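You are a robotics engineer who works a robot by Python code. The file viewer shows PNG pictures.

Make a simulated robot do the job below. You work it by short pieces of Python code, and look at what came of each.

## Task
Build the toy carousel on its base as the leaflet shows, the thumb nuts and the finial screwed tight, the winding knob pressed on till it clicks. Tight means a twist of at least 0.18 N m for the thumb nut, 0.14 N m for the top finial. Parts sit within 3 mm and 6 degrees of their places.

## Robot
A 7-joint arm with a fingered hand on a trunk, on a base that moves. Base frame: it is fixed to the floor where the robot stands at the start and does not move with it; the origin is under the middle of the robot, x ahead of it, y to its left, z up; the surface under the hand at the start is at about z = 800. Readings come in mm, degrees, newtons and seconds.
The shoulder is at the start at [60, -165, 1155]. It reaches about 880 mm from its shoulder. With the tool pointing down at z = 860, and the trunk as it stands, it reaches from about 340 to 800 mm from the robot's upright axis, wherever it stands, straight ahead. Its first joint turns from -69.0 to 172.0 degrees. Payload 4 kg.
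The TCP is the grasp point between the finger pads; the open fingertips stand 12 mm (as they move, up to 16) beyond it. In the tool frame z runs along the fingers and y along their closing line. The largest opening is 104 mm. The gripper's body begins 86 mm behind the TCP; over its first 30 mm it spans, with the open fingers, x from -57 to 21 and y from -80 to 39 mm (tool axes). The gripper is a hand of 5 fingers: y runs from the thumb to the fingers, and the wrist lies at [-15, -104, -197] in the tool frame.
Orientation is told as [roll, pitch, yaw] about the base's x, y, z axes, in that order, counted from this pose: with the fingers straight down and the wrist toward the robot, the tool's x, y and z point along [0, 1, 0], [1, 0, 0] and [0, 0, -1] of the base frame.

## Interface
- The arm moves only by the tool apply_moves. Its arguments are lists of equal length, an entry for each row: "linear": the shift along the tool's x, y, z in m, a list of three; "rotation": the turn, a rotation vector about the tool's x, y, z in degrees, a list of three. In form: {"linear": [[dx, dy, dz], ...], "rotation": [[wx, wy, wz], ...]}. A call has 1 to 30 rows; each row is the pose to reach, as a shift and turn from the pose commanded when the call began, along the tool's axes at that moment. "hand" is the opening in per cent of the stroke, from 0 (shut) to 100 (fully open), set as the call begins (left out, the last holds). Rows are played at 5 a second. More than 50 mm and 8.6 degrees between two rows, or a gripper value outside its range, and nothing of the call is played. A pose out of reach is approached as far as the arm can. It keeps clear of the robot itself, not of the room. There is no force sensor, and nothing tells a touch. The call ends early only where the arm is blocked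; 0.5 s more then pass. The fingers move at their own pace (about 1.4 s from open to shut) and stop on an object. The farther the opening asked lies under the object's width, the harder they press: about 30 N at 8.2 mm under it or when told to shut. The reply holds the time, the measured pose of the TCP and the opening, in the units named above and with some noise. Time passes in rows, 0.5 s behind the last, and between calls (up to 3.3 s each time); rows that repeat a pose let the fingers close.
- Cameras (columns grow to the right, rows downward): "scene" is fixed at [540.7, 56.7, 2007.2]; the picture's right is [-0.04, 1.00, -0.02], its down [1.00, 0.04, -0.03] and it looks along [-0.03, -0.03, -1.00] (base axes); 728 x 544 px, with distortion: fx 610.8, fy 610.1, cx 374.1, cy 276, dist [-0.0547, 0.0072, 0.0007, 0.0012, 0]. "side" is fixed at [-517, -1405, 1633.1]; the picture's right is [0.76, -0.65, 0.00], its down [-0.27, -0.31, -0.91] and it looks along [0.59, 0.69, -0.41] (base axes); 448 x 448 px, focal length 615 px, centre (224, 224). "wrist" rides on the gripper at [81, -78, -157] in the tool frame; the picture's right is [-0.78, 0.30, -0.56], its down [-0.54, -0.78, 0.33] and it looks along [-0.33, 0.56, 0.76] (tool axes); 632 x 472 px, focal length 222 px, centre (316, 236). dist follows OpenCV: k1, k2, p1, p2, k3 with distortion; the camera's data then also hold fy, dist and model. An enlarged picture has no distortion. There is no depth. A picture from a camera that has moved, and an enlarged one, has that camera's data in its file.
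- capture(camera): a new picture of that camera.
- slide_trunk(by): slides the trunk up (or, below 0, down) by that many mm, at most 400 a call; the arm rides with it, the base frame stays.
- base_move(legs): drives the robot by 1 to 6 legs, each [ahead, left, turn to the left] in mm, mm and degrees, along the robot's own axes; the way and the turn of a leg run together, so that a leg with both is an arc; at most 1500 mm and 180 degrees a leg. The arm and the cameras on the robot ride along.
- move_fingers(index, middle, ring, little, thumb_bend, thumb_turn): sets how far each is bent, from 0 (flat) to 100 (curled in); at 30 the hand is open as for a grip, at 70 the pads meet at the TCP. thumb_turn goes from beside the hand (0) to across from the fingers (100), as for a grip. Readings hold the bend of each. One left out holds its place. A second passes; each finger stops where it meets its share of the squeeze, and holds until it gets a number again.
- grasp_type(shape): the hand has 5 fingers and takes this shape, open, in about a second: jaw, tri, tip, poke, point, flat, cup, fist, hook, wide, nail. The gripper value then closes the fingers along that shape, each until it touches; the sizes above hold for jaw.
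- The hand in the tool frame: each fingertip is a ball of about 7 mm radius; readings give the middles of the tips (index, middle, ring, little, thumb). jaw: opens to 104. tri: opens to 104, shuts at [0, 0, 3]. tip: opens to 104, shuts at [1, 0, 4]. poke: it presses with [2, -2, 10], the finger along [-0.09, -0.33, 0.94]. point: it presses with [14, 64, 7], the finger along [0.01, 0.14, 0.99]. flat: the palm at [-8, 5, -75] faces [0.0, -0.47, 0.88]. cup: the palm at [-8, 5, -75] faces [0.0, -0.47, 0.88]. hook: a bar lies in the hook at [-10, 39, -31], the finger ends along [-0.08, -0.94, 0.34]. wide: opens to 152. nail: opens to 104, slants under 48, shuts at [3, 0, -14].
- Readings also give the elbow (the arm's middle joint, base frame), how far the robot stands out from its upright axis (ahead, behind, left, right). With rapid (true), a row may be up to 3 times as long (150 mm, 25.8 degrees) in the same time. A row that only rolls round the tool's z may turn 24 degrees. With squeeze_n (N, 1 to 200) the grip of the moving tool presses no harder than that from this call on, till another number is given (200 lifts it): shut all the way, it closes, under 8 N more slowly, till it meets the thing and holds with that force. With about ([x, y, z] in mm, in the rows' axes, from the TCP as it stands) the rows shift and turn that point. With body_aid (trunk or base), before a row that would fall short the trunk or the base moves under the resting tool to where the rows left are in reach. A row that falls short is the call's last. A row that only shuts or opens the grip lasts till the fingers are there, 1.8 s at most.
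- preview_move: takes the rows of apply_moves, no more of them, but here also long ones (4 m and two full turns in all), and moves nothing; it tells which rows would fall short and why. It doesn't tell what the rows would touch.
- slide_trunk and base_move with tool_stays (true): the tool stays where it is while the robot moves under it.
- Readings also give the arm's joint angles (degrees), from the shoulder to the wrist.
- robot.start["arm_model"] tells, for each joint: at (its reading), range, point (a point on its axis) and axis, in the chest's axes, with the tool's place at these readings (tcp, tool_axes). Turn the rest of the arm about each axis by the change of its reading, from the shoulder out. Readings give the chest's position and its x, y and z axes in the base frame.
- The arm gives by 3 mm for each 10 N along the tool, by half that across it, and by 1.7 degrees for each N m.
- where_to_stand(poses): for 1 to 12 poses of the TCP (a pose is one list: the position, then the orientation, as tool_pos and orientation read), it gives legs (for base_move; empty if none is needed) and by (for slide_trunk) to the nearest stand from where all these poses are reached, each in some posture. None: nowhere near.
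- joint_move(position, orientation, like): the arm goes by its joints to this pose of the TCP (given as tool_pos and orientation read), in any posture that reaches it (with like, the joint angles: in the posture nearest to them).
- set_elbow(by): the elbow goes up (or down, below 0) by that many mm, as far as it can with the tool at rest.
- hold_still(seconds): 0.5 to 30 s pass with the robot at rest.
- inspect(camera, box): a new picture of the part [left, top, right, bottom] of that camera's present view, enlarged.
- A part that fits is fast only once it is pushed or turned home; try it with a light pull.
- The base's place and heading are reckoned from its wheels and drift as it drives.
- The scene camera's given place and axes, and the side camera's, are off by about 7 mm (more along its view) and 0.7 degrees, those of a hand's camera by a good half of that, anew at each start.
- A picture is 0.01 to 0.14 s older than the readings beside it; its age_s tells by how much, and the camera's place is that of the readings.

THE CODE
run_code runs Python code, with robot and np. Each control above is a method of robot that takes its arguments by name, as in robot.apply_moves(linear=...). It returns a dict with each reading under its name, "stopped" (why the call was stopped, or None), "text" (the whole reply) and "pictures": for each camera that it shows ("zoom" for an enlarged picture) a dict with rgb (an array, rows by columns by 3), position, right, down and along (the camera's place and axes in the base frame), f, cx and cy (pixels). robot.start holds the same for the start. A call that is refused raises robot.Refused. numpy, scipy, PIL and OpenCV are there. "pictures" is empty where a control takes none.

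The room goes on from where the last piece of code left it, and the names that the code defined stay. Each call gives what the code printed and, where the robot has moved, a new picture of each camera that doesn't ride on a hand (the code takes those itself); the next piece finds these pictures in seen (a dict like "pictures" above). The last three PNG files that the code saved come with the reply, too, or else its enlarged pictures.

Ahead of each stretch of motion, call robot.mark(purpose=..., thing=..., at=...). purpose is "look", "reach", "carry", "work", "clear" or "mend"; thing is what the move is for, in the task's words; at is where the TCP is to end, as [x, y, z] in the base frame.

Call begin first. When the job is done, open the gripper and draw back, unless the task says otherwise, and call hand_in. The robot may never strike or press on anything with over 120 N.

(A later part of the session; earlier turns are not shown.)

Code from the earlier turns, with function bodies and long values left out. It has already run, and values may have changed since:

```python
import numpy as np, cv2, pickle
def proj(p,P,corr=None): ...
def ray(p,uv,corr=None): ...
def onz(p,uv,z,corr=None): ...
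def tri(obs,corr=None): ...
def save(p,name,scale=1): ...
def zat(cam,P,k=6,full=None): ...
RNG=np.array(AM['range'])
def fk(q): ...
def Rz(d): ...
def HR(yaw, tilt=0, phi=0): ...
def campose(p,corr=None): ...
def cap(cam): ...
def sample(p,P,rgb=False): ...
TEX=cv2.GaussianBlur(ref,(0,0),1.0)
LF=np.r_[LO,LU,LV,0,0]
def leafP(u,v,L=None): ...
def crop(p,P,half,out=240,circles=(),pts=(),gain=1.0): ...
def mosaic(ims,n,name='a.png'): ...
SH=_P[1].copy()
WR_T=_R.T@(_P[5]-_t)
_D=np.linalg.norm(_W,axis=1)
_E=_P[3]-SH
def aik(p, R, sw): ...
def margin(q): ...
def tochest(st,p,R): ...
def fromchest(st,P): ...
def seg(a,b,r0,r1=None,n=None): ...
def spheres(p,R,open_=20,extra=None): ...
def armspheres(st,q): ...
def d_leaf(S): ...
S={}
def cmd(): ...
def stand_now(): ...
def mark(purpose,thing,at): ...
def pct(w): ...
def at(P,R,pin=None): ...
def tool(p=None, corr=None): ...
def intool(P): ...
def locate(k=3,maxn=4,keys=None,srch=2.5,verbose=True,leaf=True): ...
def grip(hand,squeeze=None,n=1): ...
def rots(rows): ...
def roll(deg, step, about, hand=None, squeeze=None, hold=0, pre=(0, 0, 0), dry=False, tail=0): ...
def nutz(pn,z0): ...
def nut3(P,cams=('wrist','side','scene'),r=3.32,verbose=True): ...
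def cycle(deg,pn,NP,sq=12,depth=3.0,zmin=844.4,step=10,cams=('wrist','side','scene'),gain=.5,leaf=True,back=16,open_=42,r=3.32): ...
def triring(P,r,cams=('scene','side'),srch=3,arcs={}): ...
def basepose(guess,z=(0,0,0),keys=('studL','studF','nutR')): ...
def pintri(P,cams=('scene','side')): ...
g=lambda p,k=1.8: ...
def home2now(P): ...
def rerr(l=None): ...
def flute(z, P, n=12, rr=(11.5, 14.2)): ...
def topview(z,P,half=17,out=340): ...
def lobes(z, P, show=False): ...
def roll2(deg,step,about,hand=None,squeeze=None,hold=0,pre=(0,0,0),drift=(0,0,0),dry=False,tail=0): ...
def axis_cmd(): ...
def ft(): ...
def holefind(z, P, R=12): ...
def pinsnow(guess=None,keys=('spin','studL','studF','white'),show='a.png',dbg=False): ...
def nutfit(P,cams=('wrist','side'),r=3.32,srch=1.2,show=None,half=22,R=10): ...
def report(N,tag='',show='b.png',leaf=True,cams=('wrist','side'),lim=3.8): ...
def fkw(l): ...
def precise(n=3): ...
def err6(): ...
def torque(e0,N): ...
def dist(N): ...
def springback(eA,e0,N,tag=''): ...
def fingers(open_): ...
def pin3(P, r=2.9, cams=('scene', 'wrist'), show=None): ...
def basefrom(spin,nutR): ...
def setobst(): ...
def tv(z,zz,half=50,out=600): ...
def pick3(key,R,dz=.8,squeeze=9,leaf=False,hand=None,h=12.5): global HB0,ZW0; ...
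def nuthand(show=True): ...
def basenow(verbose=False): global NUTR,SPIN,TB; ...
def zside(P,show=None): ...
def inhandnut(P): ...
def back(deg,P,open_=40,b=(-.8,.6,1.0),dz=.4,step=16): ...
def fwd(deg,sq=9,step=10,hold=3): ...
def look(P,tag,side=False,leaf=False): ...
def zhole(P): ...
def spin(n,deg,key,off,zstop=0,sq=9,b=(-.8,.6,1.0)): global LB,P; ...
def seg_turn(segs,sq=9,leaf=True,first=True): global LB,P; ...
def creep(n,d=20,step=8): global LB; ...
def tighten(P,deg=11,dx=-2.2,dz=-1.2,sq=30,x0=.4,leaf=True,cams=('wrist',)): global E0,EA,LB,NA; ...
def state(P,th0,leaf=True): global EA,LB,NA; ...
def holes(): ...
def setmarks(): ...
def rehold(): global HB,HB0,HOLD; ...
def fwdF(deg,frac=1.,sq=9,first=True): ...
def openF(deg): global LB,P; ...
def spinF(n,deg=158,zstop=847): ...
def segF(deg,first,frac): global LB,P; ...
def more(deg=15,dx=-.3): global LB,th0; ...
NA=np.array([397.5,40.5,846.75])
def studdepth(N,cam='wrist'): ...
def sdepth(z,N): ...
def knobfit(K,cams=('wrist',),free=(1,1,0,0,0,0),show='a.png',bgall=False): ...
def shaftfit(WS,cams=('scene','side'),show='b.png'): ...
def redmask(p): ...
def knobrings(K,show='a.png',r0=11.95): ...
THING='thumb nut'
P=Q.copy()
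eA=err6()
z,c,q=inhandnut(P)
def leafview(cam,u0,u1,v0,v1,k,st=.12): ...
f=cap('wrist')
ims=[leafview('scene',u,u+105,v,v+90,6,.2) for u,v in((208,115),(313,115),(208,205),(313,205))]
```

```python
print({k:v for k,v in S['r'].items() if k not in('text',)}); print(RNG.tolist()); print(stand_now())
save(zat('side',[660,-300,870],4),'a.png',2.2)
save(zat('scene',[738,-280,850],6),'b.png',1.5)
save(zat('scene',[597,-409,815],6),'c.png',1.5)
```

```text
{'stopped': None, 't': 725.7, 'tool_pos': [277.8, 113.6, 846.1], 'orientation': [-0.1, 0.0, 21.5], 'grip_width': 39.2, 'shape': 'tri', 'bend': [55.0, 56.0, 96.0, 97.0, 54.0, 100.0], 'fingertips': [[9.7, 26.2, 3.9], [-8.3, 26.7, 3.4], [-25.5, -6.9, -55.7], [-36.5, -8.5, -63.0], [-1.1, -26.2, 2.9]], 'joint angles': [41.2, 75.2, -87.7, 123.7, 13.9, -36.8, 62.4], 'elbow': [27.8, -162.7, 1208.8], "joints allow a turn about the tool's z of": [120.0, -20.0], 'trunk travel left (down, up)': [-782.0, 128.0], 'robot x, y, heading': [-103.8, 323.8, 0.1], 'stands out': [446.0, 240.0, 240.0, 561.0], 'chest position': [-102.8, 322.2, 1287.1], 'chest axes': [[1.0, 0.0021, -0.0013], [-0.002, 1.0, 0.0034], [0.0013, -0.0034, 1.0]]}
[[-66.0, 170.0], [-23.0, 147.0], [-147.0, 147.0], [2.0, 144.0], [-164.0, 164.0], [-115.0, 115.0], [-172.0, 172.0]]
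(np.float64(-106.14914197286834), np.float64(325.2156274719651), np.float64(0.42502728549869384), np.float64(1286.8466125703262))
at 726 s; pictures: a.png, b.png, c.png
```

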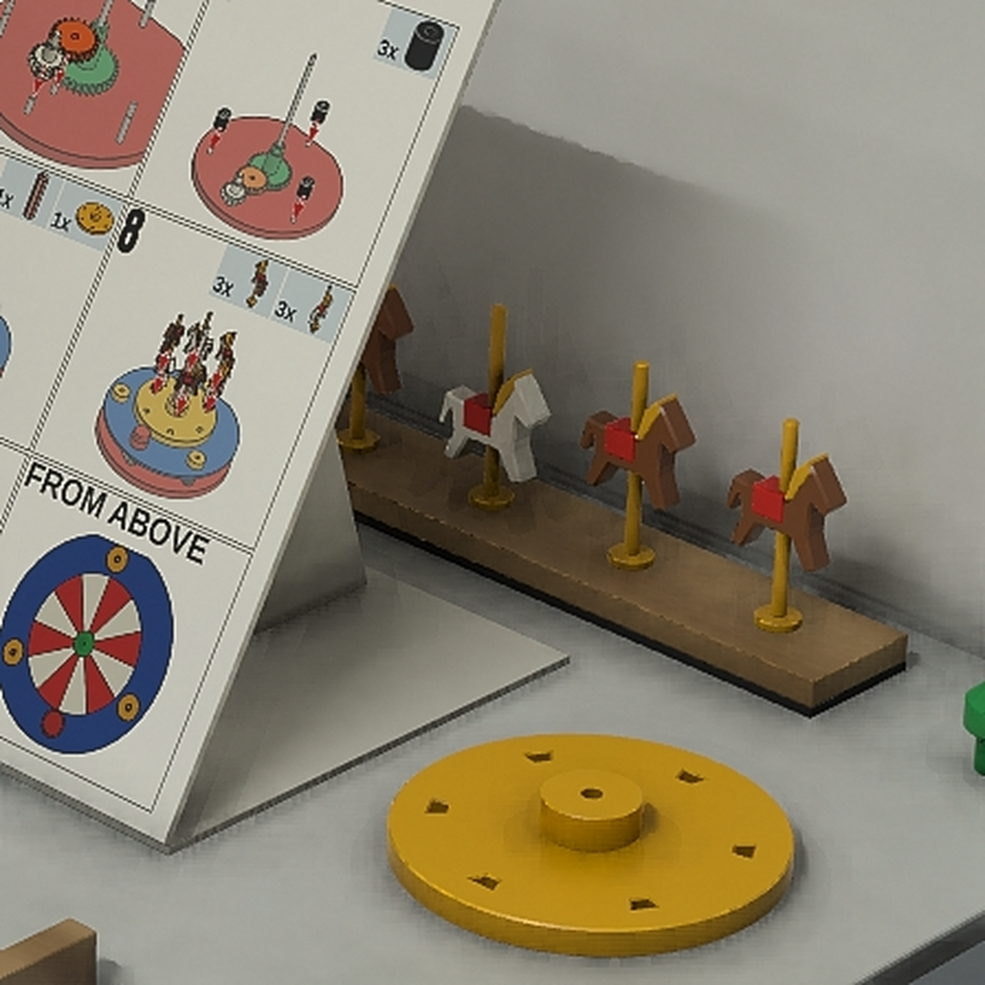

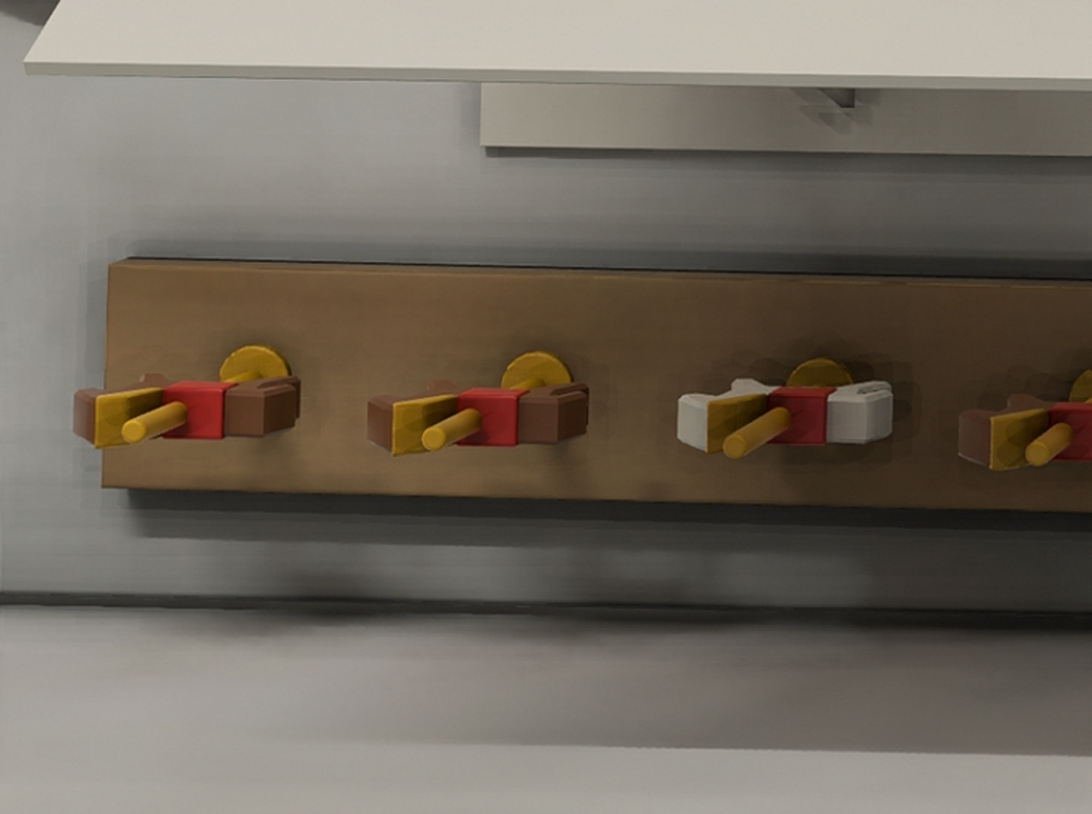

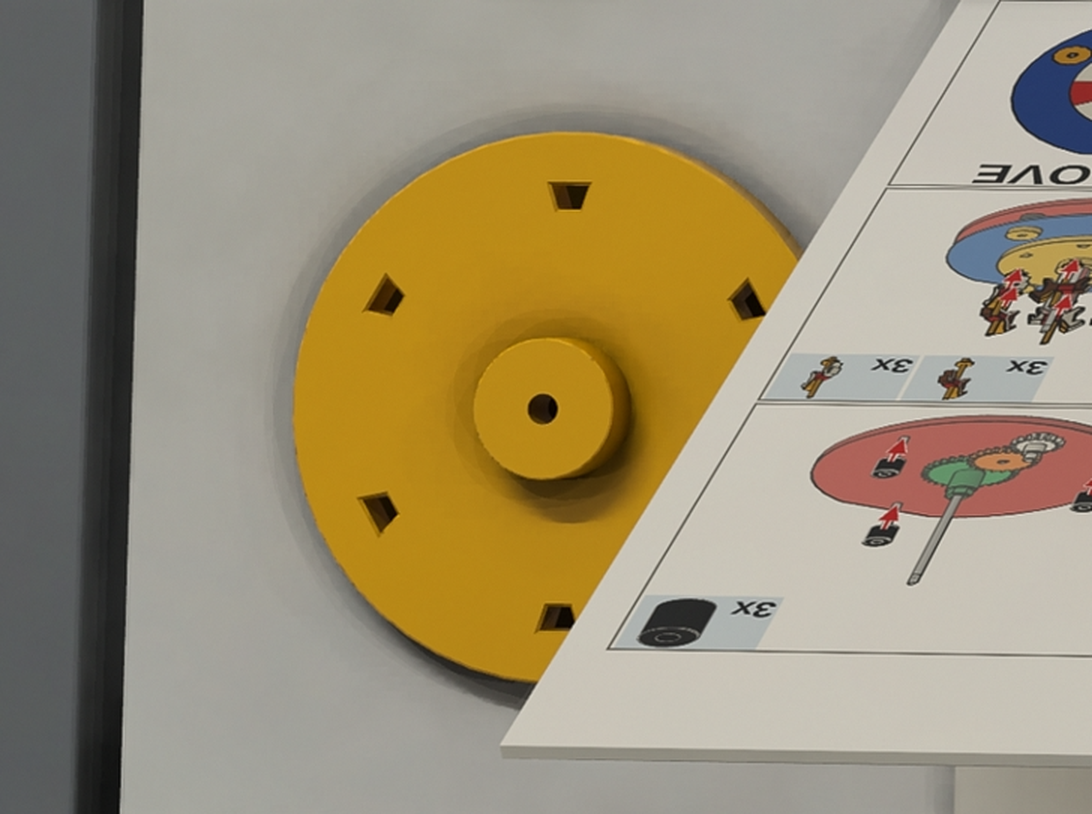

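```python
zs_=zat('side',[660,-300,870],4); zc=zat('scene',[738,-280,850],6)
def T2(a,b): 
    P=tri([(zs_,np.array(a)/2.2),(zc,np.array(b)/1.5)]); return P.round(1),(proj(zs_,P)*2.2-a).round(1)
print('pole1',T2((791,423),(134,431)),'pole2',T2((642,366),(434,438)),'pole3',T2((499,308),(735,446)))
print('collar1',T2((778,616),(254,380)),'collar2',T2((631,553),(536,387)))
print('rack corner front',T2((812,683),(108,265)),'back',T2((907,635),(103,488)))
print('mane top1 front',T2((812,462),(97,396)),'back',T2((830,454),(95,445)))
print('saddle1 rear front',T2((752,486),(224,385)),T2((772,476),(221,438)))
print('foot corner',T2((569,657),(481,146)),'strut',T2((366,585),(853,107)))
t,d=ray(zs_,np.array([335,425])/2.2); ys=T2((366,585),(853,107))[0][1]; print('strut upper',t+d*(ys+2-t[1])/d[1])
print('wall',[onz(zc,np.array(u)/1.5,804).round(1) for u in((0,597),(546,607),(1090,620))])
z6=zat('side',[741,-340,855],6); save(crop(z6,[741,-335,850],62,1000,gain=1.3),'a.png')
z7=zat('side',[740,-456,820],6); z8=zat('scene',[740,-456,820],6); mosaic([crop(z7,[740,-456,820],28,500,gain=1.3),crop(z8,[740,-456,820],28,500,gain=1.3)],2,'b.png')
save(zat('scene',[738,-90,850],6),'c.png',1.5)
```

```text
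pole1 (array([ 742.2, -356.4,  888.9]), array([ 0.3, -0.1])) pole2 (array([ 739.8, -292.6,  888.4]), array([ 0.2, -0.1])) pole3 (array([ 737.4, -228.5,  889.1]), array([ 0.2, -0.1]))
collar1 (array([ 742.1, -356.4,  818.2]), array([ 0., -0.])) collar2 (array([ 739.7, -292.5,  818.6]), array([ 0.1, -0. ]))
rack corner front (array([ 718.8, -392.2,  815.3]), array([ 0.9, -0.3])) back (array([ 768.7, -389.9,  815.3]), array([ 0.4, -0.2]))
mane top1 front (array([ 737.7, -368.8,  880.3]), array([-2.6,  0.9])) back (array([ 747.8, -368.3,  880. ]), array([-1.4,  0.5]))
saddle1 rear front (array([ 735.8, -346.7,  864.5]), array([-0.4,  0.1])) (array([ 746.8, -346.2,  864.7]), array([ 0.8, -0.3]))
foot corner (array([ 688.6, -312.9,  804. ]), array([ 0.5, -0.1])) strut (array([ 675.4, -229.2,  803.4]), array([-1.6,  0.4]))
strut upper [ 660.84 -227.2   867.54]
wall [array([ 796.9, -416.2,  804. ]), array([ 791.3, -291.2,  804. ]), array([ 786.3, -167.6,  804. ])]
at 726 s; pictures: a.png, b.png, c.png
```

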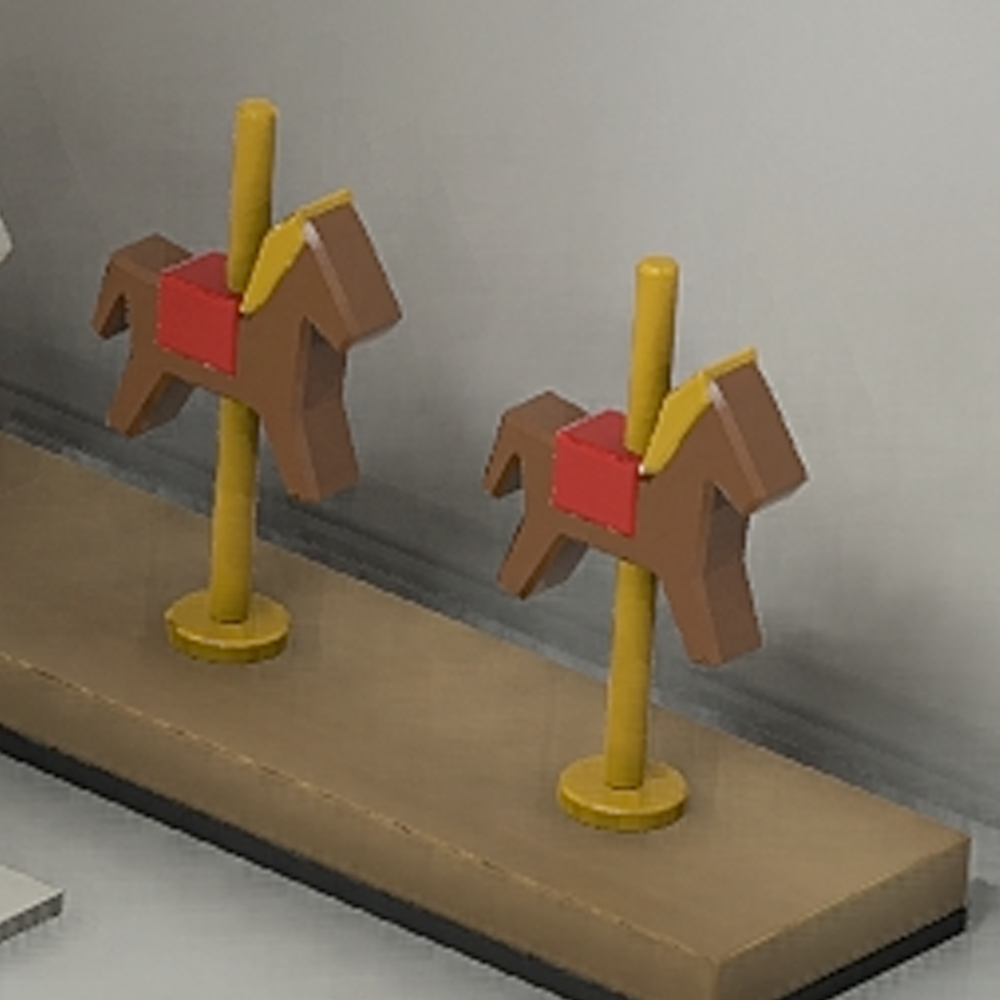

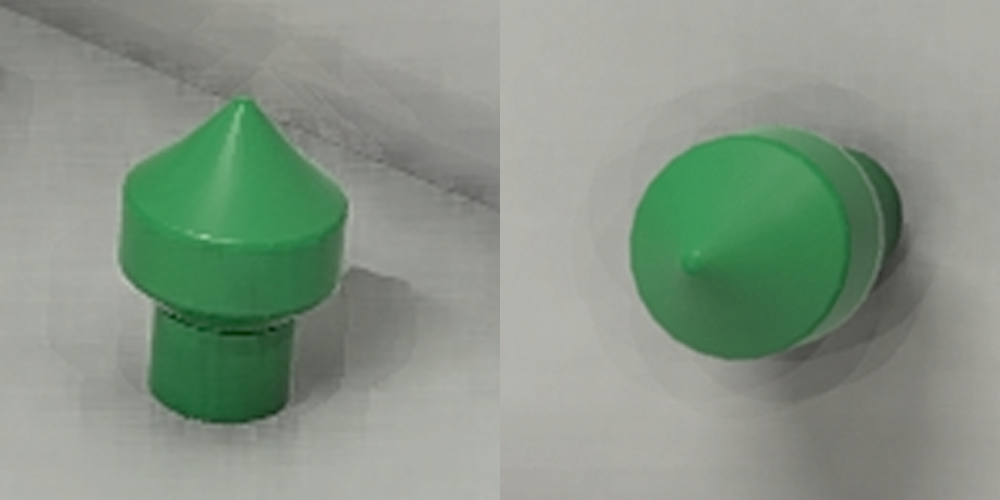

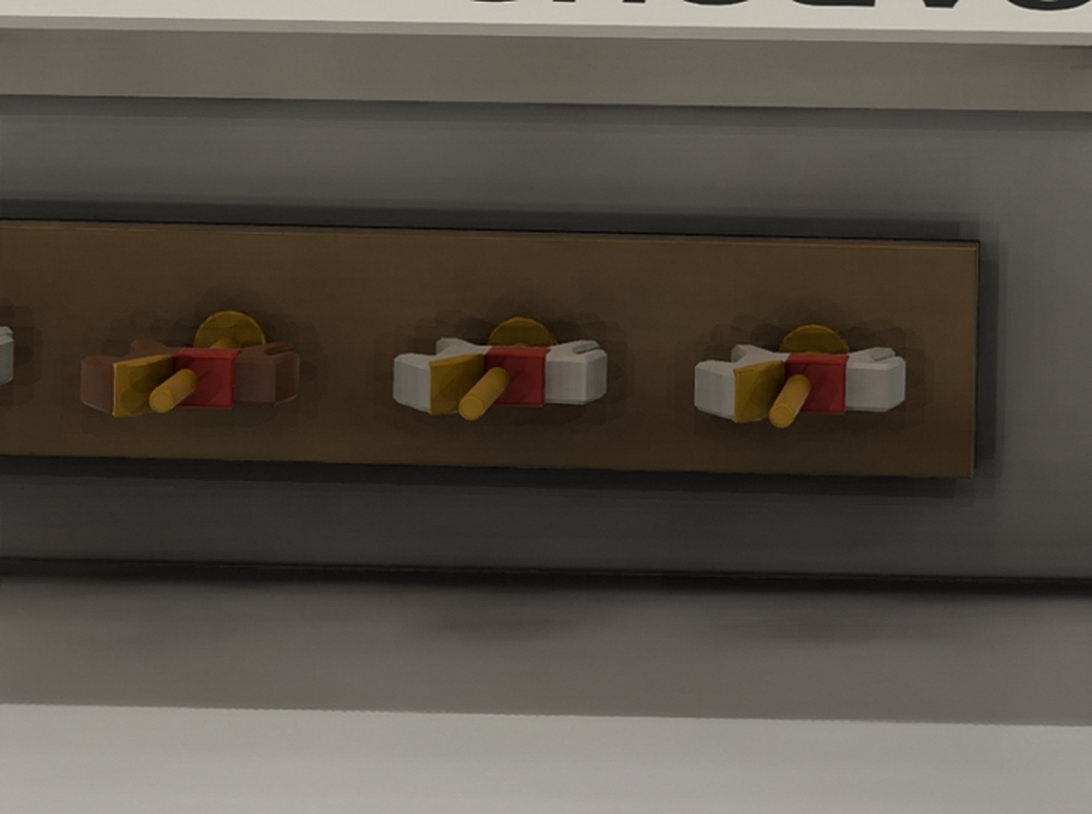

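```python
def overlay(cam,P,k,X,name,scale=2):
    z=zat(cam,P,k); im=cv2.resize(z['rgb'],None,fx=scale,fy=scale,interpolation=cv2.INTER_CUBIC); im=(255*(im/255.)**(1/1.4)).astype(np.uint8); t,R=campose(z); m=np.zeros(im.shape[:2],np.uint8)
    for x in X:
        d=((x[:3]-t)@R)[2]; u=proj(z,x[:3])*scale; cv2.circle(m,(int(u[0]*16),int(u[1]*16)),int(x[3]*z['f']*scale/d*16),1,-1,8,4)
    im[(m>0)^(cv2.erode(m,np.ones((2,2)))>0)]=(255,0,255); save(im,name)
def allsph(open_=None):
    tp,tR=tool(); return np.vstack([spheres(tp,tR,S['r']['grip_width'] if open_ is None else open_),armspheres(stand_now(),np.array(S['r']['joint angles']))])
X=allsph(); tp,tR=tool(); c=tp+tR@[0,-70,-150]
overlay('side',c,3,X,'a.png',2.2); overlay('scene',c,3,X,'b.png',1.6)
print(WR_T,SH,_D.max(),np.linalg.norm(_E))
```

```text
[ -15.05 -104.46 -197.21] [  58.3 -161.5    0.5] 661.1188855603082 340.5677753320924
at 726 s; pictures: a.png, b.png
```

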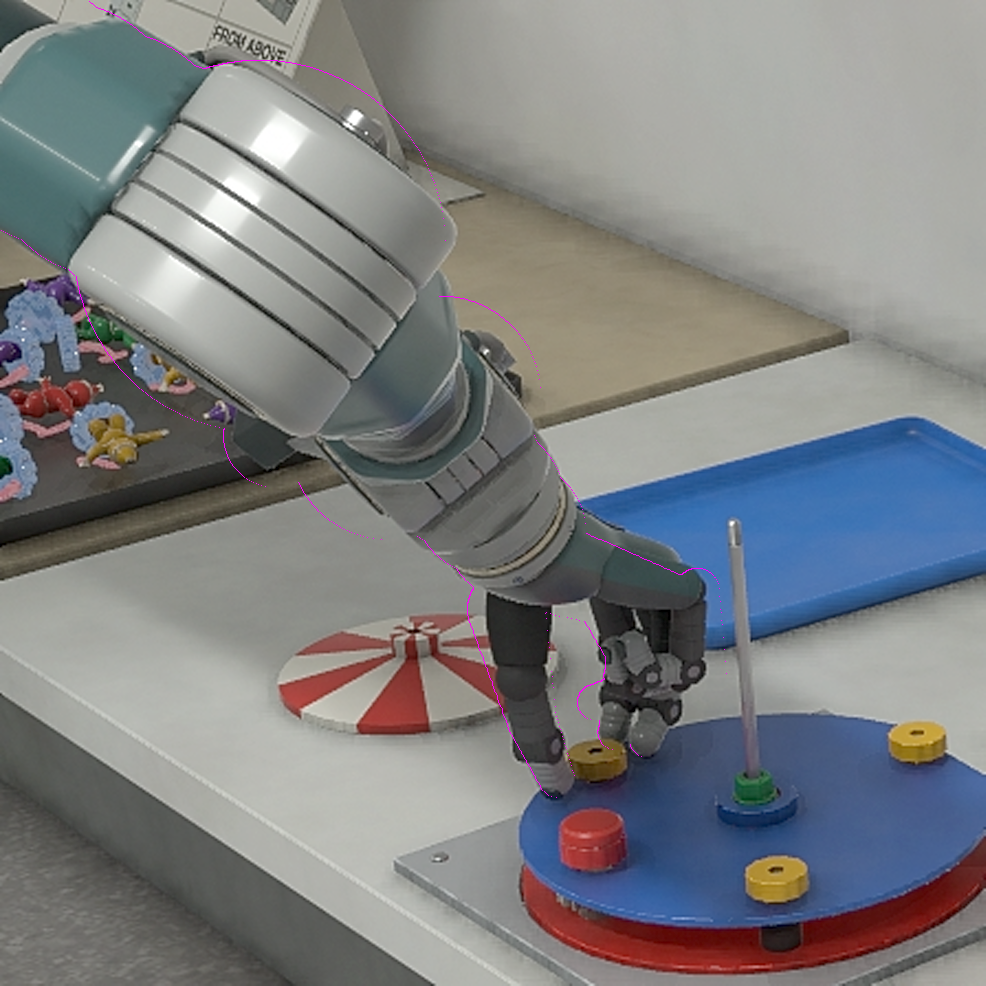

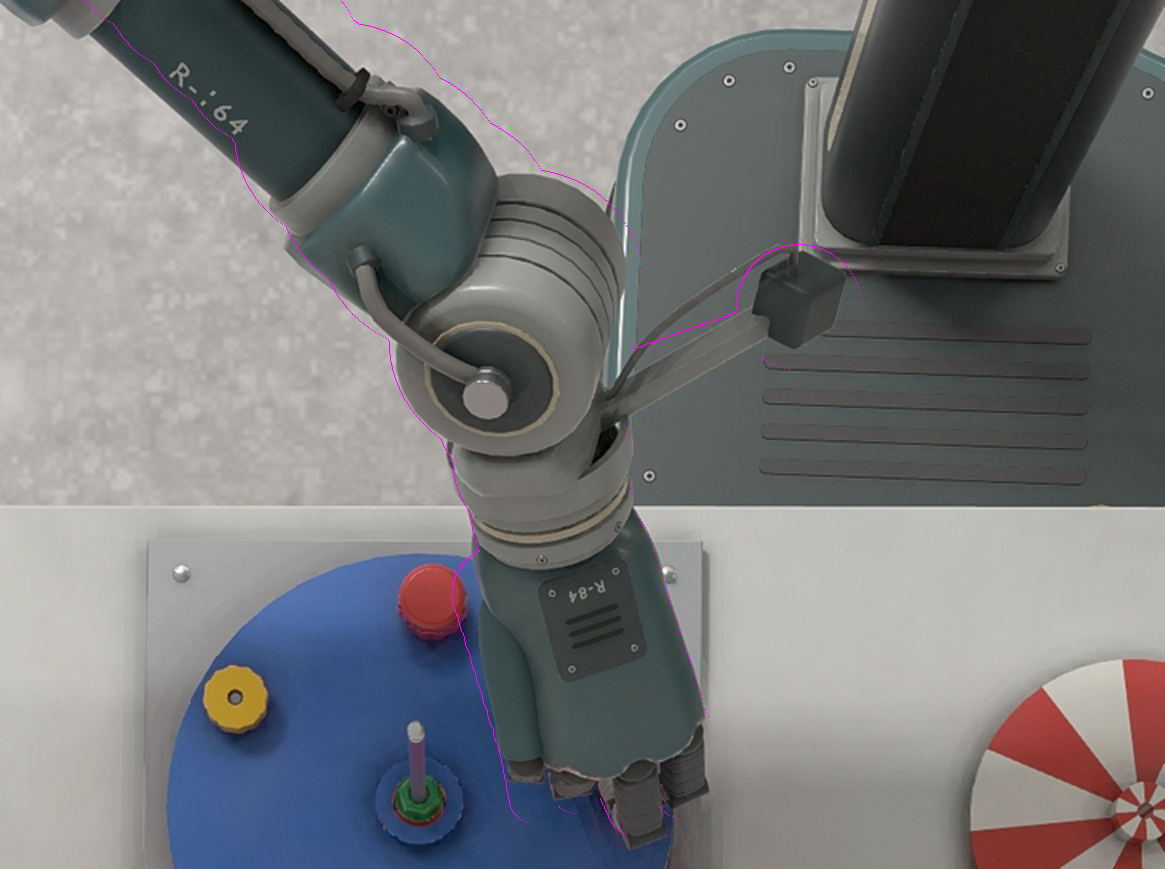

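```python
HORSE=[np.array([742.2-2.62*i,-356.4+64.0*i,889.]) for i in range(6)]; HCOL='bbwbww'; HHEAD=-87.6
def horse_sph(top,head,col,pole=True):
    dz=0 if col=='b' else -10; L=[]
    for s in(-2.6,2.6):
        for a,z in [(11,877),(8,872),(5,867.5),(2,863),(-3,861.5),(-8,861.5),(-13,861.5),(-17,861),(14,874),(17,869),(19,866),(-20,856),(10,852),(13,843),(15,838),(-14,850),(-18,842)]: L.append([a,s,z+dz-889,3.1])
    if pole: L+=[[0,0,z,2.6] for z in np.arange(-2.5,-72,-4)]
    L=np.array(L); return np.c_[L[:,:3]@Rz(head).T+top,L[:,3]]
def d_sph(X,Y): return (np.linalg.norm(X[:,None,:3]-Y[None,:,:3],axis=2)-X[:,None,3]-Y[None,:,3]).min()
def d_strut(X):
    out=1e9
    for ys in(-228,14):
        a=(X[:,0]-(675.4-.228*(X[:,2]-803.4)))/1.026; b=np.abs(X[:,1]-ys)-3; fr=X[:,0]>490+.58*(X[:,2]-804)-5
        d=np.hypot(np.hypot(np.maximum(a,0),np.maximum(b,0)),np.maximum(X[:,2]-1035,0))-X[:,3]
        if fr.any(): out=min(out,d[fr].min())
    return out
def d_wall(X): return (779.2-0.0425*X[:,1]-X[:,0]-X[:,3]-10*(X[:,2]>1200)).min()
def armspheres(st,q):
    t,R,P,A=fk(q); W=P[5]; E=P[3]; u=A[4]*np.sign(A[4]@(E-W)); a=A[5]; b=np.cross(a,u); b/=np.linalg.norm(b); c=np.cross(a,b)
    rim=[[*(W+a*s+25*(b*np.cos(x)+c*np.sin(x))),11] for s in(-26,26) for x in np.arange(0,6.28,.5236)]+[[*(W+a*s),10] for s in(-41,41)]+[[*W,37]]
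    X=np.array(rim+seg(W+u*40,W+u*85,38,36)+seg(W+u*85,W+u*290,31,36)+[[*E,62]]+seg(E,SH,45))
    return np.c_[fromchest(st,X[:,:3]),X[:,3]]
S['model']='tip'; res=[]
top=HORSE[3]; Pn=top-[0,0,4.5]; oth=np.vstack([horse_sph(HORSE[i],HHEAD,HCOL[i]) for i in(2,4)]); own=horse_sph(top,HHEAD,'b',pole=False)
for yaw in list(range(-50,51,5))+list(range(130,231,5)):
    for tilt in range(-65,51,5):
        for phi in(-10,-5,0,5,10,15):
            R=HR(yaw,tilt,phi); p=at(Pn,R); X=spheres(p,R,16); Wr=p+R@WR_T; X2=np.vstack([X,[*Wr,44]])
            d=[d_wall(X2),d_leaf(X2),d_strut(X2)]
            if min(d)<4: continue
            res.append((min(d),yaw,tilt,phi,*np.round(d),round(d_sph(X,oth)),round(d_sph(spheres(p,R,4),own),1),*Wr.round()))
res.sort(reverse=True); print(len(res))
for ph in(0,5,10,-5):
    print('phi',ph)
    for r in [r for r in res if r[3]==ph and r[7]>3][:14]: print(np.round(r,1).tolist())
```

```text
223
phi 0
[28.0, 135.0, -45.0, 0.0, 34.0, 28.0, 29.0, 19.0, -1.6, 715.0, -331.0, 1037.0]
[25.9, 130.0, -35.0, 0.0, 26.0, 29.0, 40.0, 24.0, -1.9, 722.0, -310.0, 1057.0]
[24.6, 140.0, -50.0, 0.0, 28.0, 41.0, 25.0, 15.0, -1.2, 721.0, -342.0, 1025.0]
[24.0, 135.0, -40.0, 0.0, 24.0, 33.0, 34.0, 22.0, -1.6, 725.0, -321.0, 1048.0]
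[23.5, 135.0, -50.0, 0.0, 34.0, 28.0, 23.0, 16.0, -1.6, 706.0, -340.0, 1025.0]
[20.2, 140.0, -55.0, 0.0, 33.0, 44.0, 20.0, 12.0, -1.3, 714.0, -350.0, 1012.0]
[20.0, 145.0, -55.0, 0.0, 20.0, 58.0, 21.0, 11.0, -0.8, 730.0, -352.0, 1012.0]
[19.7, 140.0, -45.0, 0.0, 20.0, 41.0, 29.0, 19.0, -1.2, 730.0, -332.0, 1037.0]
[19.4, 130.0, -40.0, 0.0, 35.0, 19.0, 33.0, 22.0, -2.0, 711.0, -320.0, 1048.0]
[18.6, 135.0, -55.0, 0.0, 34.0, 30.0, 19.0, 13.0, -1.7, 698.0, -348.0, 1012.0]
[17.4, 145.0, -60.0, 0.0, 26.0, 62.0, 17.0, 7.0, -1.2, 724.0, -360.0, 998.0]
[17.1, 225.0, 50.0, 0.0, 19.0, 37.0, 17.0, 20.0, -0.4, 692.0, 25.0, 1002.0]
[16.1, 140.0, -60.0, 0.0, 33.0, 48.0, 16.0, 8.0, -1.5, 707.0, -359.0, 998.0]
[15.9, 130.0, -55.0, 0.0, 35.0, 16.0, 16.0, 14.0, -2.1, 682.0, -344.0, 1012.0]
phi 5
[27.2, 140.0, -40.0, 5.0, 27.0, 28.0, 33.0, 24.0, -1.0, 721.0, -314.0, 1054.0]
[25.4, 135.0, -35.0, 5.0, 29.0, 25.0, 39.0, 27.0, -1.3, 719.0, -301.0, 1064.0]
[23.7, 145.0, -50.0, 5.0, 31.0, 35.0, 24.0, 17.0, -0.7, 719.0, -337.0, 1030.0]
[22.8, 145.0, -45.0, 5.0, 23.0, 36.0, 28.0, 21.0, -0.6, 726.0, -326.0, 1043.0]
[22.2, 140.0, -45.0, 5.0, 34.0, 22.0, 28.0, 21.0, -1.1, 712.0, -325.0, 1043.0]
[22.1, 140.0, -50.0, 5.0, 34.0, 22.0, 23.0, 18.0, -1.2, 704.0, -335.0, 1030.0]
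[20.2, 150.0, -55.0, 5.0, 22.0, 52.0, 20.0, 13.0, -0.4, 728.0, -348.0, 1017.0]
[19.4, 145.0, -55.0, 5.0, 33.0, 39.0, 19.0, 13.0, -0.8, 712.0, -347.0, 1017.0]
[18.0, 140.0, -55.0, 5.0, 34.0, 25.0, 18.0, 14.0, -1.3, 696.0, -344.0, 1017.0]
[17.0, 130.0, -30.0, 5.0, 28.0, 17.0, 45.0, 29.0, -1.5, 720.0, -289.0, 1073.0]
[17.0, 135.0, -30.0, 5.0, 17.0, 30.0, 45.0, 29.0, -1.2, 731.0, -290.0, 1073.0]
[16.9, 140.0, -35.0, 5.0, 17.0, 37.0, 39.0, 27.0, -0.9, 731.0, -302.0, 1064.0]
[16.8, 220.0, 50.0, 5.0, 24.0, 33.0, 17.0, 22.0, -0.7, 691.0, 21.0, 1007.0]
[16.7, 150.0, -60.0, 5.0, 28.0, 58.0, 17.0, 9.0, -0.7, 722.0, -358.0, 1002.0]
phi 10
[26.9, 150.0, -45.0, 10.0, 27.0, 30.0, 27.0, 23.0, -0.1, 722.0, -321.0, 1048.0]
[23.0, 145.0, -40.0, 10.0, 31.0, 23.0, 32.0, 26.0, -0.4, 717.0, -307.0, 1059.0]
[22.5, 150.0, -50.0, 10.0, 33.0, 29.0, 23.0, 19.0, -0.3, 715.0, -333.0, 1035.0]
[22.0, 140.0, -30.0, 10.0, 22.0, 28.0, 44.0, 32.0, -0.4, 725.0, -280.0, 1079.0]
[21.9, 145.0, -35.0, 10.0, 22.0, 32.0, 37.0, 29.0, -0.2, 726.0, -294.0, 1070.0]
[21.7, 215.0, 45.0, 10.0, 22.0, 28.0, 26.0, 25.0, -1.2, 696.0, 8.0, 1026.0]
[21.7, 210.0, 50.0, 10.0, 22.0, 44.0, 32.0, 20.0, -0.5, 705.0, 21.0, 1012.0]
[21.2, 140.0, -35.0, 10.0, 33.0, 21.0, 38.0, 29.0, -0.6, 715.0, -293.0, 1070.0]
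[19.6, 155.0, -50.0, 10.0, 20.0, 43.0, 23.0, 19.0, 0.2, 730.0, -334.0, 1035.0]
[19.2, 155.0, -55.0, 10.0, 25.0, 47.0, 19.0, 14.0, 0.0, 725.0, -345.0, 1020.0]
[19.0, 150.0, -40.0, 10.0, 19.0, 35.0, 32.0, 26.0, 0.1, 729.0, -308.0, 1059.0]
[18.5, 150.0, -55.0, 10.0, 33.0, 34.0, 18.0, 15.0, -0.4, 709.0, -344.0, 1020.0]
[17.1, 145.0, -55.0, 10.0, 34.0, 20.0, 17.0, 16.0, -0.8, 693.0, -341.0, 1020.0]
[16.7, 145.0, -45.0, 10.0, 34.0, 17.0, 27.0, 23.0, -0.5, 708.0, -319.0, 1048.0]
phi -5
[29.3, 130.0, -45.0, -5.0, 33.0, 34.0, 29.0, 17.0, -2.2, 717.0, -337.0, 1030.0]
[25.3, 135.0, -50.0, -5.0, 26.0, 47.0, 25.0, 13.0, -1.7, 723.0, -346.0, 1019.0]
[23.9, 130.0, -50.0, -5.0, 34.0, 34.0, 24.0, 14.0, -2.1, 708.0, -345.0, 1019.0]
[22.1, 130.0, -40.0, -5.0, 22.0, 37.0, 35.0, 19.0, -2.2, 727.0, -329.0, 1040.0]
[20.7, 135.0, -55.0, -5.0, 34.0, 49.0, 21.0, 10.0, -1.7, 716.0, -354.0, 1006.0]
[19.0, 130.0, -55.0, -5.0, 34.0, 35.0, 19.0, 11.0, -2.1, 699.0, -352.0, 1006.0]
[18.1, 140.0, -55.0, -5.0, 18.0, 63.0, 22.0, 9.0, -1.3, 732.0, -355.0, 1006.0]
[17.9, 140.0, -60.0, -5.0, 25.0, 67.0, 18.0, 6.0, -1.7, 726.0, -363.0, 993.0]
[17.5, 135.0, -45.0, -5.0, 17.0, 47.0, 30.0, 16.0, -1.7, 732.0, -338.0, 1030.0]
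[16.5, 135.0, -60.0, -5.0, 33.0, 53.0, 16.0, 6.0, -1.9, 708.0, -362.0, 993.0]
[14.5, 230.0, 50.0, -5.0, 15.0, 41.0, 17.0, 18.0, -0.0, 693.0, 28.0, 996.0]
[14.4, 130.0, -60.0, -5.0, 34.0, 38.0, 14.0, 8.0, -2.1, 691.0, -358.0, 993.0]
[11.0, 130.0, -35.0, -5.0, 11.0, 45.0, 41.0, 22.0, -2.2, 738.0, -320.0, 1049.0]
[10.6, 140.0, -50.0, -5.0, 11.0, 61.0, 26.0, 13.0, -1.2, 739.0, -347.0, 1019.0]
at 726 s; pictures: none, as the robot has not moved
```

```python
import time
def arm_opts(st,p,R,sws=range(30,181,10),need=5):
    pc,Rc_=tochest(st,p,R); out=[]
    for sw in sws:
        for fl,q in enumerate(aik(pc,Rc_,sw)):
            m=margin(q).min()
            if m<need or q[3]<25: continue
            X=armspheres(st,q); out.append((min(d_leaf(X),d_wall(X)),m,sw,fl,q))
    return out
def handclr(p,R,open_=16):
    X=spheres(p,R,open_); return min(d_wall(X),d_leaf(X),d_strut(X))
cands={}
for i in(3,5):
    L=[]
    for yaw,tilt in ([(135,-45),(140,-50),(135,-40),(140,-45)] if i==3 else [(130,-35),(125,-30),(120,-25),(115,-20),(110,-15),(105,-10),(135,-45),(100,-5),(90,0),(90,-10),(80,5)]):
        R=HR(yaw,tilt); p=at(HORSE[i]-[0,0,4.5],R); L.append((handclr(p,R),yaw,tilt,p,R))
    cands[i]=L; print(i,[(round(l[0]),l[1],l[2]) for l in L])
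t0=time.time(); out=[]
for x in(60,100):
  for y in range(-450,51,100):
    for h in(15,30,45,60,75):
      for z in(1290,1350,1405):
        st=(x,y,h,z); sc=[]
        for i in(5,3):
            b=(-99,)
            for hc,yaw,tilt,p,R in cands[i]:
                if hc<12: continue
                for o in arm_opts(st,p,R,range(60,181,15)):
                    s=min(hc,o[0],o[1]*2)
                    if s>b[0]: b=(round(s),yaw,tilt,o[2],o[3],round(o[1]))
            sc.append(b)
            if b[0]<0: break
        if len(sc)==2: out.append((min(s[0] for s in sc),st,sc))
out.sort(key=lambda o:-o[0]); print(time.time()-t0,len(out))
for o in out[:30]: print(o)
```

```text
3 [(29, 135, -45), (25, 140, -50), (34, 135, -40), (29, 140, -45)]
5 [(3, 130, -35), (10, 125, -30), (7, 120, -25), (-1, 115, -20), (-6, 110, -15), (-9, 105, -10), (-4, 135, -45), (-10, 100, -5), (-14, 90, 0), (-18, 90, -10), (-16, 80, 5)]
0.0009660720825195312 0
at 726 s; pictures: none, as the robot has not moved
```

```python
print(LF[:3],leafP(421,0),leafP(421,303),leafP(0,303))
best={}
for i in(5,4,3,2):
    L=[]
    for yaw in range(-180,180,5):
        for tilt in range(-60,51,5):
            for phi in(0,6):
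                R=HR(yaw,tilt,phi); p=at(HORSE[i]-[0,0,4.5],R); X=spheres(p,R,16); X2=np.vstack([X,[*(p+R@WR_T),44]])
                d=[d_wall(X2),d_leaf(X2),d_strut(X2)]
                if min(d)<8: continue
                width=X2[:,0].max()
                up=min(d_leaf(X2+[s*min(1,h/40),0,h,0]) for h in(30,60,90,120,160) for s in[max(d[0]-14,0)])
                L.append((round(min(d)),yaw,tilt,phi,*np.round(d).astype(int).tolist(),round(up),*(p+R@WR_T).round().astype(int).tolist()))
    L.sort(reverse=True); best[i]=L; print('horse',i,len(L))
    for l in [l for l in L if l[3]==0][:12]: print('  ',l)
    for l in [l for l in L if l[3]==6][:5]: print('  ',l)
```

```text
[ 627.8   102.19 1066.61] [ 645.94 -315.62 1066.53] [ 495.5  -323.15  805.1 ] [477.5   94.26 805.39]
horse 5 24
   (18, 145, -55, 0, 20, 51, 18, 26, 725, -224, 1012)
   (13, 145, -50, 0, 13, 51, 23, 25, 732, -214, 1025)
   (13, 145, -60, 0, 26, 53, 13, 30, 719, -232, 998)
   (13, 135, -35, 0, 13, 42, 13, 3, 730, -183, 1057)
   (13, 130, -30, 0, 13, 30, 14, -1, 729, -172, 1066)
   (12, 140, -45, 0, 19, 40, 12, 15, 724, -204, 1037)
   (12, 125, -25, 0, 12, 19, 20, -11, 730, -162, 1073)
   (10, 140, -40, 0, 10, 46, 19, 16, 733, -193, 1048)
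   (10, 125, -30, 0, 25, 18, 10, -3, 717, -172, 1066)
   (9, 150, -60, 0, 9, 67, 31, 21, 736, -232, 998)
   (19, 150, -50, 6, 19, 42, 22, 27, 725, -209, 1031)
   (17, 150, -55, 6, 26, 43, 17, 30, 719, -219, 1017)
   (17, 145, -40, 6, 17, 38, 19, 17, 726, -185, 1055)
   (17, 135, -30, 6, 20, 26, 17, 2, 722, -160, 1074)
   (15, 155, -60, 6, 15, 60, 31, 21, 730, -230, 1003)
horse 4 63
   (33, 140, -55, 0, 33, 37, 41, 23, 711, -286, 1012)
   (33, 140, -60, 0, 33, 38, 33, 23, 705, -295, 998)
   (28, 140, -50, 0, 28, 37, 49, 23, 719, -278, 1025)
   (26, 145, -60, 0, 26, 52, 43, 30, 722, -296, 998)
   (26, 135, -45, 0, 34, 26, 38, 13, 712, -267, 1037)
   (25, 130, -35, 0, 26, 29, 25, -1, 720, -246, 1057)
   (24, 135, -40, 0, 24, 33, 37, 10, 722, -257, 1048)
   (24, 135, -50, 0, 34, 24, 38, 14, 703, -276, 1025)
   (23, 135, -55, 0, 34, 23, 30, 8, 695, -284, 1012)
   (22, 135, -60, 0, 34, 23, 22, 8, 688, -291, 998)
   (20, 145, -55, 0, 20, 51, 50, 26, 728, -288, 1012)
   (20, 140, -45, 0, 20, 40, 50, 15, 727, -268, 1037)
   (32, 150, -60, 6, 32, 45, 40, 34, 716, -293, 1003)
   (30, 145, -60, 6, 33, 31, 30, 21, 699, -291, 1003)
   (29, 145, -50, 6, 33, 29, 45, 26, 712, -272, 1031)
   (29, 145, -55, 6, 33, 29, 37, 23, 705, -282, 1017)
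   (26, 150, -55, 6, 26, 43, 47, 30, 721, -283, 1017)
horse 3 64
   (28, 135, -45, 0, 34, 28, 29, 27, 715, -331, 1037)
   (26, 130, -35, 0, 26, 29, 40, 7, 722, -310, 1057)
   (25, 140, -50, 0, 28, 41, 25, 35, 721, -342, 1025)
   (24, 135, -40, 0, 24, 33, 34, 22, 725, -321, 1048)
   (23, 135, -50, 0, 34, 28, 23, 30, 706, -340, 1025)
   (20, 145, -55, 0, 20, 58, 21, 26, 730, -352, 1012)
   (20, 140, -45, 0, 20, 41, 29, 29, 730, -332, 1037)
   (20, 140, -55, 0, 33, 44, 20, 36, 714, -350, 1012)
   (19, 135, -55, 0, 34, 30, 19, 28, 698, -348, 1012)
   (19, 130, -40, 0, 35, 19, 33, 15, 711, -320, 1048)
   (18, 125, -30, 0, 25, 18, 46, -2, 722, -300, 1066)
   (17, 145, -60, 0, 26, 62, 17, 29, 724, -360, 998)
   (26, 145, -45, 6, 26, 32, 28, 34, 723, -325, 1044)
   (25, 140, -40, 6, 31, 25, 33, 23, 718, -312, 1055)
   (23, 145, -50, 6, 33, 31, 23, 37, 715, -336, 1031)
   (22, 135, -35, 6, 32, 22, 39, 9, 716, -299, 1065)
   (20, 150, -50, 6, 20, 45, 24, 27, 730, -337, 1031)
horse 2 106
   (27, 120, -30, 0, 27, 33, 27, 39, 713, -362, 1066)
   (26, 125, -30, 0, 26, 43, 28, 38, 725, -364, 1066)
   (25, 130, -35, 0, 26, 49, 25, 35, 725, -374, 1057)
   (24, 140, -50, 0, 28, 70, 24, 34, 724, -406, 1025)
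   (24, 135, -40, 0, 24, 59, 25, 32, 727, -385, 1048)
   (23, 145, -60, 0, 26, 75, 23, 29, 727, -424, 998)
   (23, 135, -45, 0, 34, 60, 23, 41, 718, -395, 1037)
   (23, 125, -35, 0, 32, 39, 23, 41, 712, -372, 1057)
   (23, 120, -25, 0, 23, 41, 32, 37, 727, -354, 1073)
   (22, 140, -55, 0, 33, 73, 22, 36, 717, -414, 1012)
   (22, 130, -40, 0, 35, 49, 22, 42, 714, -384, 1048)
   (22, 120, -35, 0, 32, 28, 22, 37, 700, -370, 1057)
   (26, 125, -25, 6, 26, 32, 29, 31, 723, -339, 1082)
   (24, 130, -30, 6, 31, 32, 24, 40, 719, -351, 1074)
   (23, 150, -55, 6, 26, 75, 23, 30, 726, -411, 1017)
   (23, 145, -45, 6, 26, 60, 23, 34, 725, -389, 1044)
   (23, 120, -25, 6, 25, 23, 30, 22, 713, -337, 1082)
at 726 s; pictures: none, as the robot has not moved
```

```python
cands={}
for i in(5,4,3):
    L=[]
    for l in best[i]:
        if l[0]<(10 if i==5 else 17) or l[2]<-50 or not 100<l[1]<170: continue
        if i==3 and l[1]<135: continue
        R=HR(*l[1:4]); L.append((l[0],l[1:4],at(HORSE[i]-[0,0,4.5],R),R))
    cands[i]=L; print(i,[(l[0],l[1]) for l in L])
t0=time.time(); out=[]
for x in(100,):
  for y in range(-450,51,100):
    for h in(20,45,70):
      for z in(1290,1350,1405):
        st=(x,y,h,z); sc=[]
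        for i in(5,4,3):
            b=(-99,)
            for hc,o3,p,R in cands[i]:
                for o in arm_opts(st,p,R,range(60,181,15)):
                    s=min(hc+5,o[0],o[1]*2)
                    if s>b[0]: b=(round(s),o3,'arm',round(o[0]),'sw',o[2],o[3],'m',round(o[1]))
            sc.append(b)
            if b[0]<0: break
        if len(sc)==3: out.append((min(s[0] for s in sc),st,sc))
out.sort(key=lambda o:-o[0]); print(time.time()-t0,len(out))
for o in out[:24]: print(o)
```

```text
5 [(19, (150, -50, 6)), (17, (145, -40, 6)), (17, (135, -30, 6)), (15, (140, -35, 6)), (15, (130, -25, 6)), (15, (130, -30, 6)), (13, (145, -50, 0)), (13, (135, -35, 0)), (13, (130, -30, 0)), (12, (150, -45, 6)), (12, (145, -45, 6)), (12, (140, -45, 0)), (12, (125, -25, 0)), (10, (140, -40, 0)), (10, (125, -30, 0))]
4 [(29, (145, -50, 6)), (28, (140, -50, 0)), (26, (145, -45, 6)), (26, (135, -45, 0)), (25, (140, -40, 6)), (25, (130, -35, 0)), (24, (135, -40, 0)), (24, (135, -50, 0)), (22, (135, -35, 6)), (20, (140, -35, 6)), (20, (140, -45, 0)), (20, (135, -30, 6)), (20, (130, -40, 0)), (19, (150, -50, 6)), (18, (145, -40, 6)), (18, (140, -45, 6))]
3 [(28, (135, -45, 0)), (26, (145, -45, 6)), (25, (140, -40, 6)), (25, (140, -50, 0)), (24, (135, -40, 0)), (23, (145, -50, 6)), (23, (135, -50, 0)), (22, (135, -35, 6)), (20, (150, -50, 6)), (20, (140, -35, 6)), (20, (140, -45, 0)), (20, (135, -30, 6)), (19, (140, -45, 6)), (18, (145, -40, 6)), (18, (140, -50, 6))]
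Traceback (most recent call last):
  File "code244", line 18, in <module>
    for o in arm_opts(st,p,R,range(60,181,15)):
             ~~~~~~~~^^^^^^^^^^^^^^^^^^^^^^^^^
  File "code242", line 7, in arm_opts
    for fl,q in enumerate(aik(pc,Rc_,sw)):
                          ~~~^^^^^^^^^^^
IndexError: only integers, slices (`:`), ellipsis (`...`), numpy.newaxis (`None`) and integer or boolean arrays are valid indices
at 726 s; pictures: none, as the robot has not moved
```

```python
import inspect as insp; _i=int(_D.argmax())
t0=time.time(); out=[]
for x in(100,):
  for y in range(-450,51,100):
    for h in(20,45,70):
      for z in(1290,1350,1405):
        st=(x,y,h,z); sc=[]
        for i in(5,4,3):
            b=(-99,)
            for hc,o3,p,R in cands[i][:10]:
                for o in arm_opts(st,p,R,range(60,181,20)):
                    s=min(hc+5,o[0],o[1]*2)
                    if s>b[0]: b=(round(s),o3,'arm',round(o[0]),'sw',o[2],o[3],'m',round(o[1]))
            sc.append(b)
            if b[0]<0: break
        if len(sc)==3: out.append((min(s[0] for s in sc),st,sc))
out.sort(key=lambda o:-o[0]); print(time.time()-t0,len(out))
for o in out[:24]: print(o)
```

```text
30.4369957447052 46
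(22, (100, -450, 70, 1290), [(22, (145, -40, 6), 'arm', 23, 'sw', 120, 1, 'm', 34), (24, (130, -35, 0), 'arm', 24, 'sw', 120, 1, 'm', 36), (30, (140, -50, 0), 'arm', 30, 'sw', 80, 0, 'm', 33)])
(22, (100, -450, 70, 1350), [(22, (145, -40, 6), 'arm', 22, 'sw', 120, 1, 'm', 44), (25, (130, -35, 0), 'arm', 25, 'sw', 120, 1, 'm', 51), (30, (140, -50, 0), 'arm', 32, 'sw', 60, 0, 'm', 29)])
(22, (100, -450, 70, 1405), [(22, (135, -30, 6), 'arm', 25, 'sw', 120, 1, 'm', 40), (24, (130, -35, 0), 'arm', 24, 'sw', 120, 1, 'm', 53), (30, (140, -50, 0), 'arm', 31, 'sw', 60, 0, 'm', 17)])
(22, (100, -350, 45, 1290), [(22, (145, -40, 6), 'arm', 23, 'sw', 120, 1, 'm', 26), (24, (140, -35, 6), 'arm', 24, 'sw', 120, 1, 'm', 25), (30, (140, -50, 0), 'arm', 30, 'sw', 60, 0, 'm', 36)])
(22, (100, -350, 45, 1350), [(22, (145, -40, 6), 'arm', 22, 'sw', 120, 1, 'm', 30), (25, (140, -35, 6), 'arm', 26, 'sw', 120, 1, 'm', 31), (30, (140, -50, 0), 'arm', 33, 'sw', 60, 0, 'm', 25)])
(22, (100, -350, 45, 1405), [(22, (135, -30, 6), 'arm', 26, 'sw', 120, 1, 'm', 32), (23, (140, -35, 6), 'arm', 23, 'sw', 120, 1, 'm', 35), (30, (140, -50, 0), 'arm', 31, 'sw', 80, 1, 'm', 52)])
(22, (100, -350, 70, 1290), [(22, (145, -40, 6), 'arm', 24, 'sw', 120, 1, 'm', 46), (25, (140, -35, 6), 'arm', 25, 'sw', 120, 1, 'm', 59), (30, (140, -50, 0), 'arm', 30, 'sw', 60, 0, 'm', 33)])
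(22, (100, -350, 70, 1350), [(22, (135, -30, 6), 'arm', 23, 'sw', 120, 1, 'm', 51), (25, (140, -35, 6), 'arm', 26, 'sw', 120, 1, 'm', 67), (30, (140, -50, 0), 'arm', 32, 'sw', 80, 0, 'm', 16)])
(22, (100, -350, 70, 1405), [(22, (135, -30, 6), 'arm', 26, 'sw', 120, 1, 'm', 58), (23, (130, -35, 0), 'arm', 23, 'sw', 120, 1, 'm', 63), (28, (140, -50, 0), 'arm', 28, 'sw', 100, 1, 'm', 45)])
(22, (100, -250, 45, 1290), [(22, (145, -40, 6), 'arm', 23, 'sw', 120, 1, 'm', 26), (25, (140, -35, 6), 'arm', 26, 'sw', 120, 1, 'm', 25), (30, (140, -50, 0), 'arm', 32, 'sw', 80, 0, 'm', 22)])
(22, (100, -250, 45, 1350), [(22, (135, -30, 6), 'arm', 24, 'sw', 120, 1, 'm', 30), (25, (140, -35, 6), 'arm', 25, 'sw', 120, 1, 'm', 36), (30, (140, -50, 0), 'arm', 30, 'sw', 100, 1, 'm', 66)])
(22, (100, -250, 45, 1405), [(22, (135, -30, 6), 'arm', 22, 'sw', 100, 0, 'm', 33), (22, (130, -35, 0), 'arm', 22, 'sw', 140, 1, 'm', 15), (25, (140, -50, 0), 'arm', 25, 'sw', 120, 1, 'm', 54)])
(22, (100, -250, 70, 1350), [(22, (135, -30, 6), 'arm', 26, 'sw', 120, 1, 'm', 57), (23, (140, -35, 6), 'arm', 23, 'sw', 120, 1, 'm', 16), (24, (140, -50, 0), 'arm', 24, 'sw', 160, 1, 'm', 24)])
(22, (100, -250, 70, 1405), [(22, (135, -30, 6), 'arm', 22, 'sw', 100, 0, 'm', 37), (24, (140, -40, 6), 'arm', 24, 'sw', 160, 1, 'm', 16), (24, (145, -45, 6), 'arm', 24, 'sw', 160, 0, 'm', 25)])
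(22, (100, -150, 70, 1405), [(22, (135, -30, 6), 'arm', 22, 'sw', 100, 0, 'm', 30), (23, (130, -35, 0), 'arm', 23, 'sw', 160, 1, 'm', 44), (23, (140, -40, 6), 'arm', 23, 'sw', 180, 1, 'm', 55)])
(21, (100, -450, 45, 1350), [(21, (135, -30, 6), 'arm', 21, 'sw', 120, 1, 'm', 23), (25, (140, -35, 6), 'arm', 25, 'sw', 120, 1, 'm', 29), (30, (140, -50, 0), 'arm', 33, 'sw', 60, 0, 'm', 28)])
(21, (100, -250, 20, 1350), [(22, (135, -30, 6), 'arm', 25, 'sw', 120, 1, 'm', 24), (21, (140, -35, 6), 'arm', 21, 'sw', 120, 1, 'm', 25), (27, (140, -50, 0), 'arm', 27, 'sw', 100, 1, 'm', 51)])
(21, (100, -150, 45, 1290), [(22, (145, -40, 6), 'arm', 22, 'sw', 120, 1, 'm', 30), (22, (140, -35, 6), 'arm', 22, 'sw', 120, 1, 'm', 32), (21, (140, -50, 0), 'arm', 21, 'sw', 100, 1, 'm', 45)])
(21, (100, -150, 45, 1350), [(22, (135, -30, 6), 'arm', 26, 'sw', 120, 1, 'm', 37), (23, (140, -35, 6), 'arm', 23, 'sw', 120, 1, 'm', 54), (21, (140, -35, 6), 'arm', 21, 'sw', 120, 1, 'm', 68)])
(21, (100, -150, 45, 1405), [(22, (135, -30, 6), 'arm', 24, 'sw', 100, 0, 'm', 35), (22, (130, -35, 0), 'arm', 22, 'sw', 140, 1, 'm', 24), (21, (140, -35, 6), 'arm', 21, 'sw', 120, 1, 'm', 60)])
(21, (100, -50, 45, 1405), [(22, (135, -30, 6), 'arm', 22, 'sw', 120, 1, 'm', 65), (21, (135, -40, 0), 'arm', 21, 'sw', 160, 0, 'm', 11), (21, (135, -35, 6), 'arm', 21, 'sw', 160, 1, 'm', 12)])
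(21, (100, -50, 70, 1405), [(21, (135, -30, 6), 'arm', 21, 'sw', 120, 0, 'm', 12), (23, (130, -35, 0), 'arm', 23, 'sw', 160, 1, 'm', 12), (22, (135, -35, 6), 'arm', 22, 'sw', 180, 1, 'm', 20)])
(20, (100, -450, 45, 1290), [(20, (140, -35, 6), 'arm', 20, 'sw', 120, 1, 'm', 27), (21, (140, -35, 6), 'arm', 21, 'sw', 120, 1, 'm', 26), (30, (145, -45, 6), 'arm', 30, 'sw', 120, 1, 'm', 27)])
(20, (100, -250, 20, 1290), [(22, (135, -30, 6), 'arm', 22, 'sw', 120, 1, 'm', 23), (20, (140, -35, 6), 'arm', 20, 'sw', 120, 1, 'm', 24), (30, (140, -50, 0), 'arm', 32, 'sw', 80, 0, 'm', 21)])
at 726 s; pictures: none, as the robot has not moved
```

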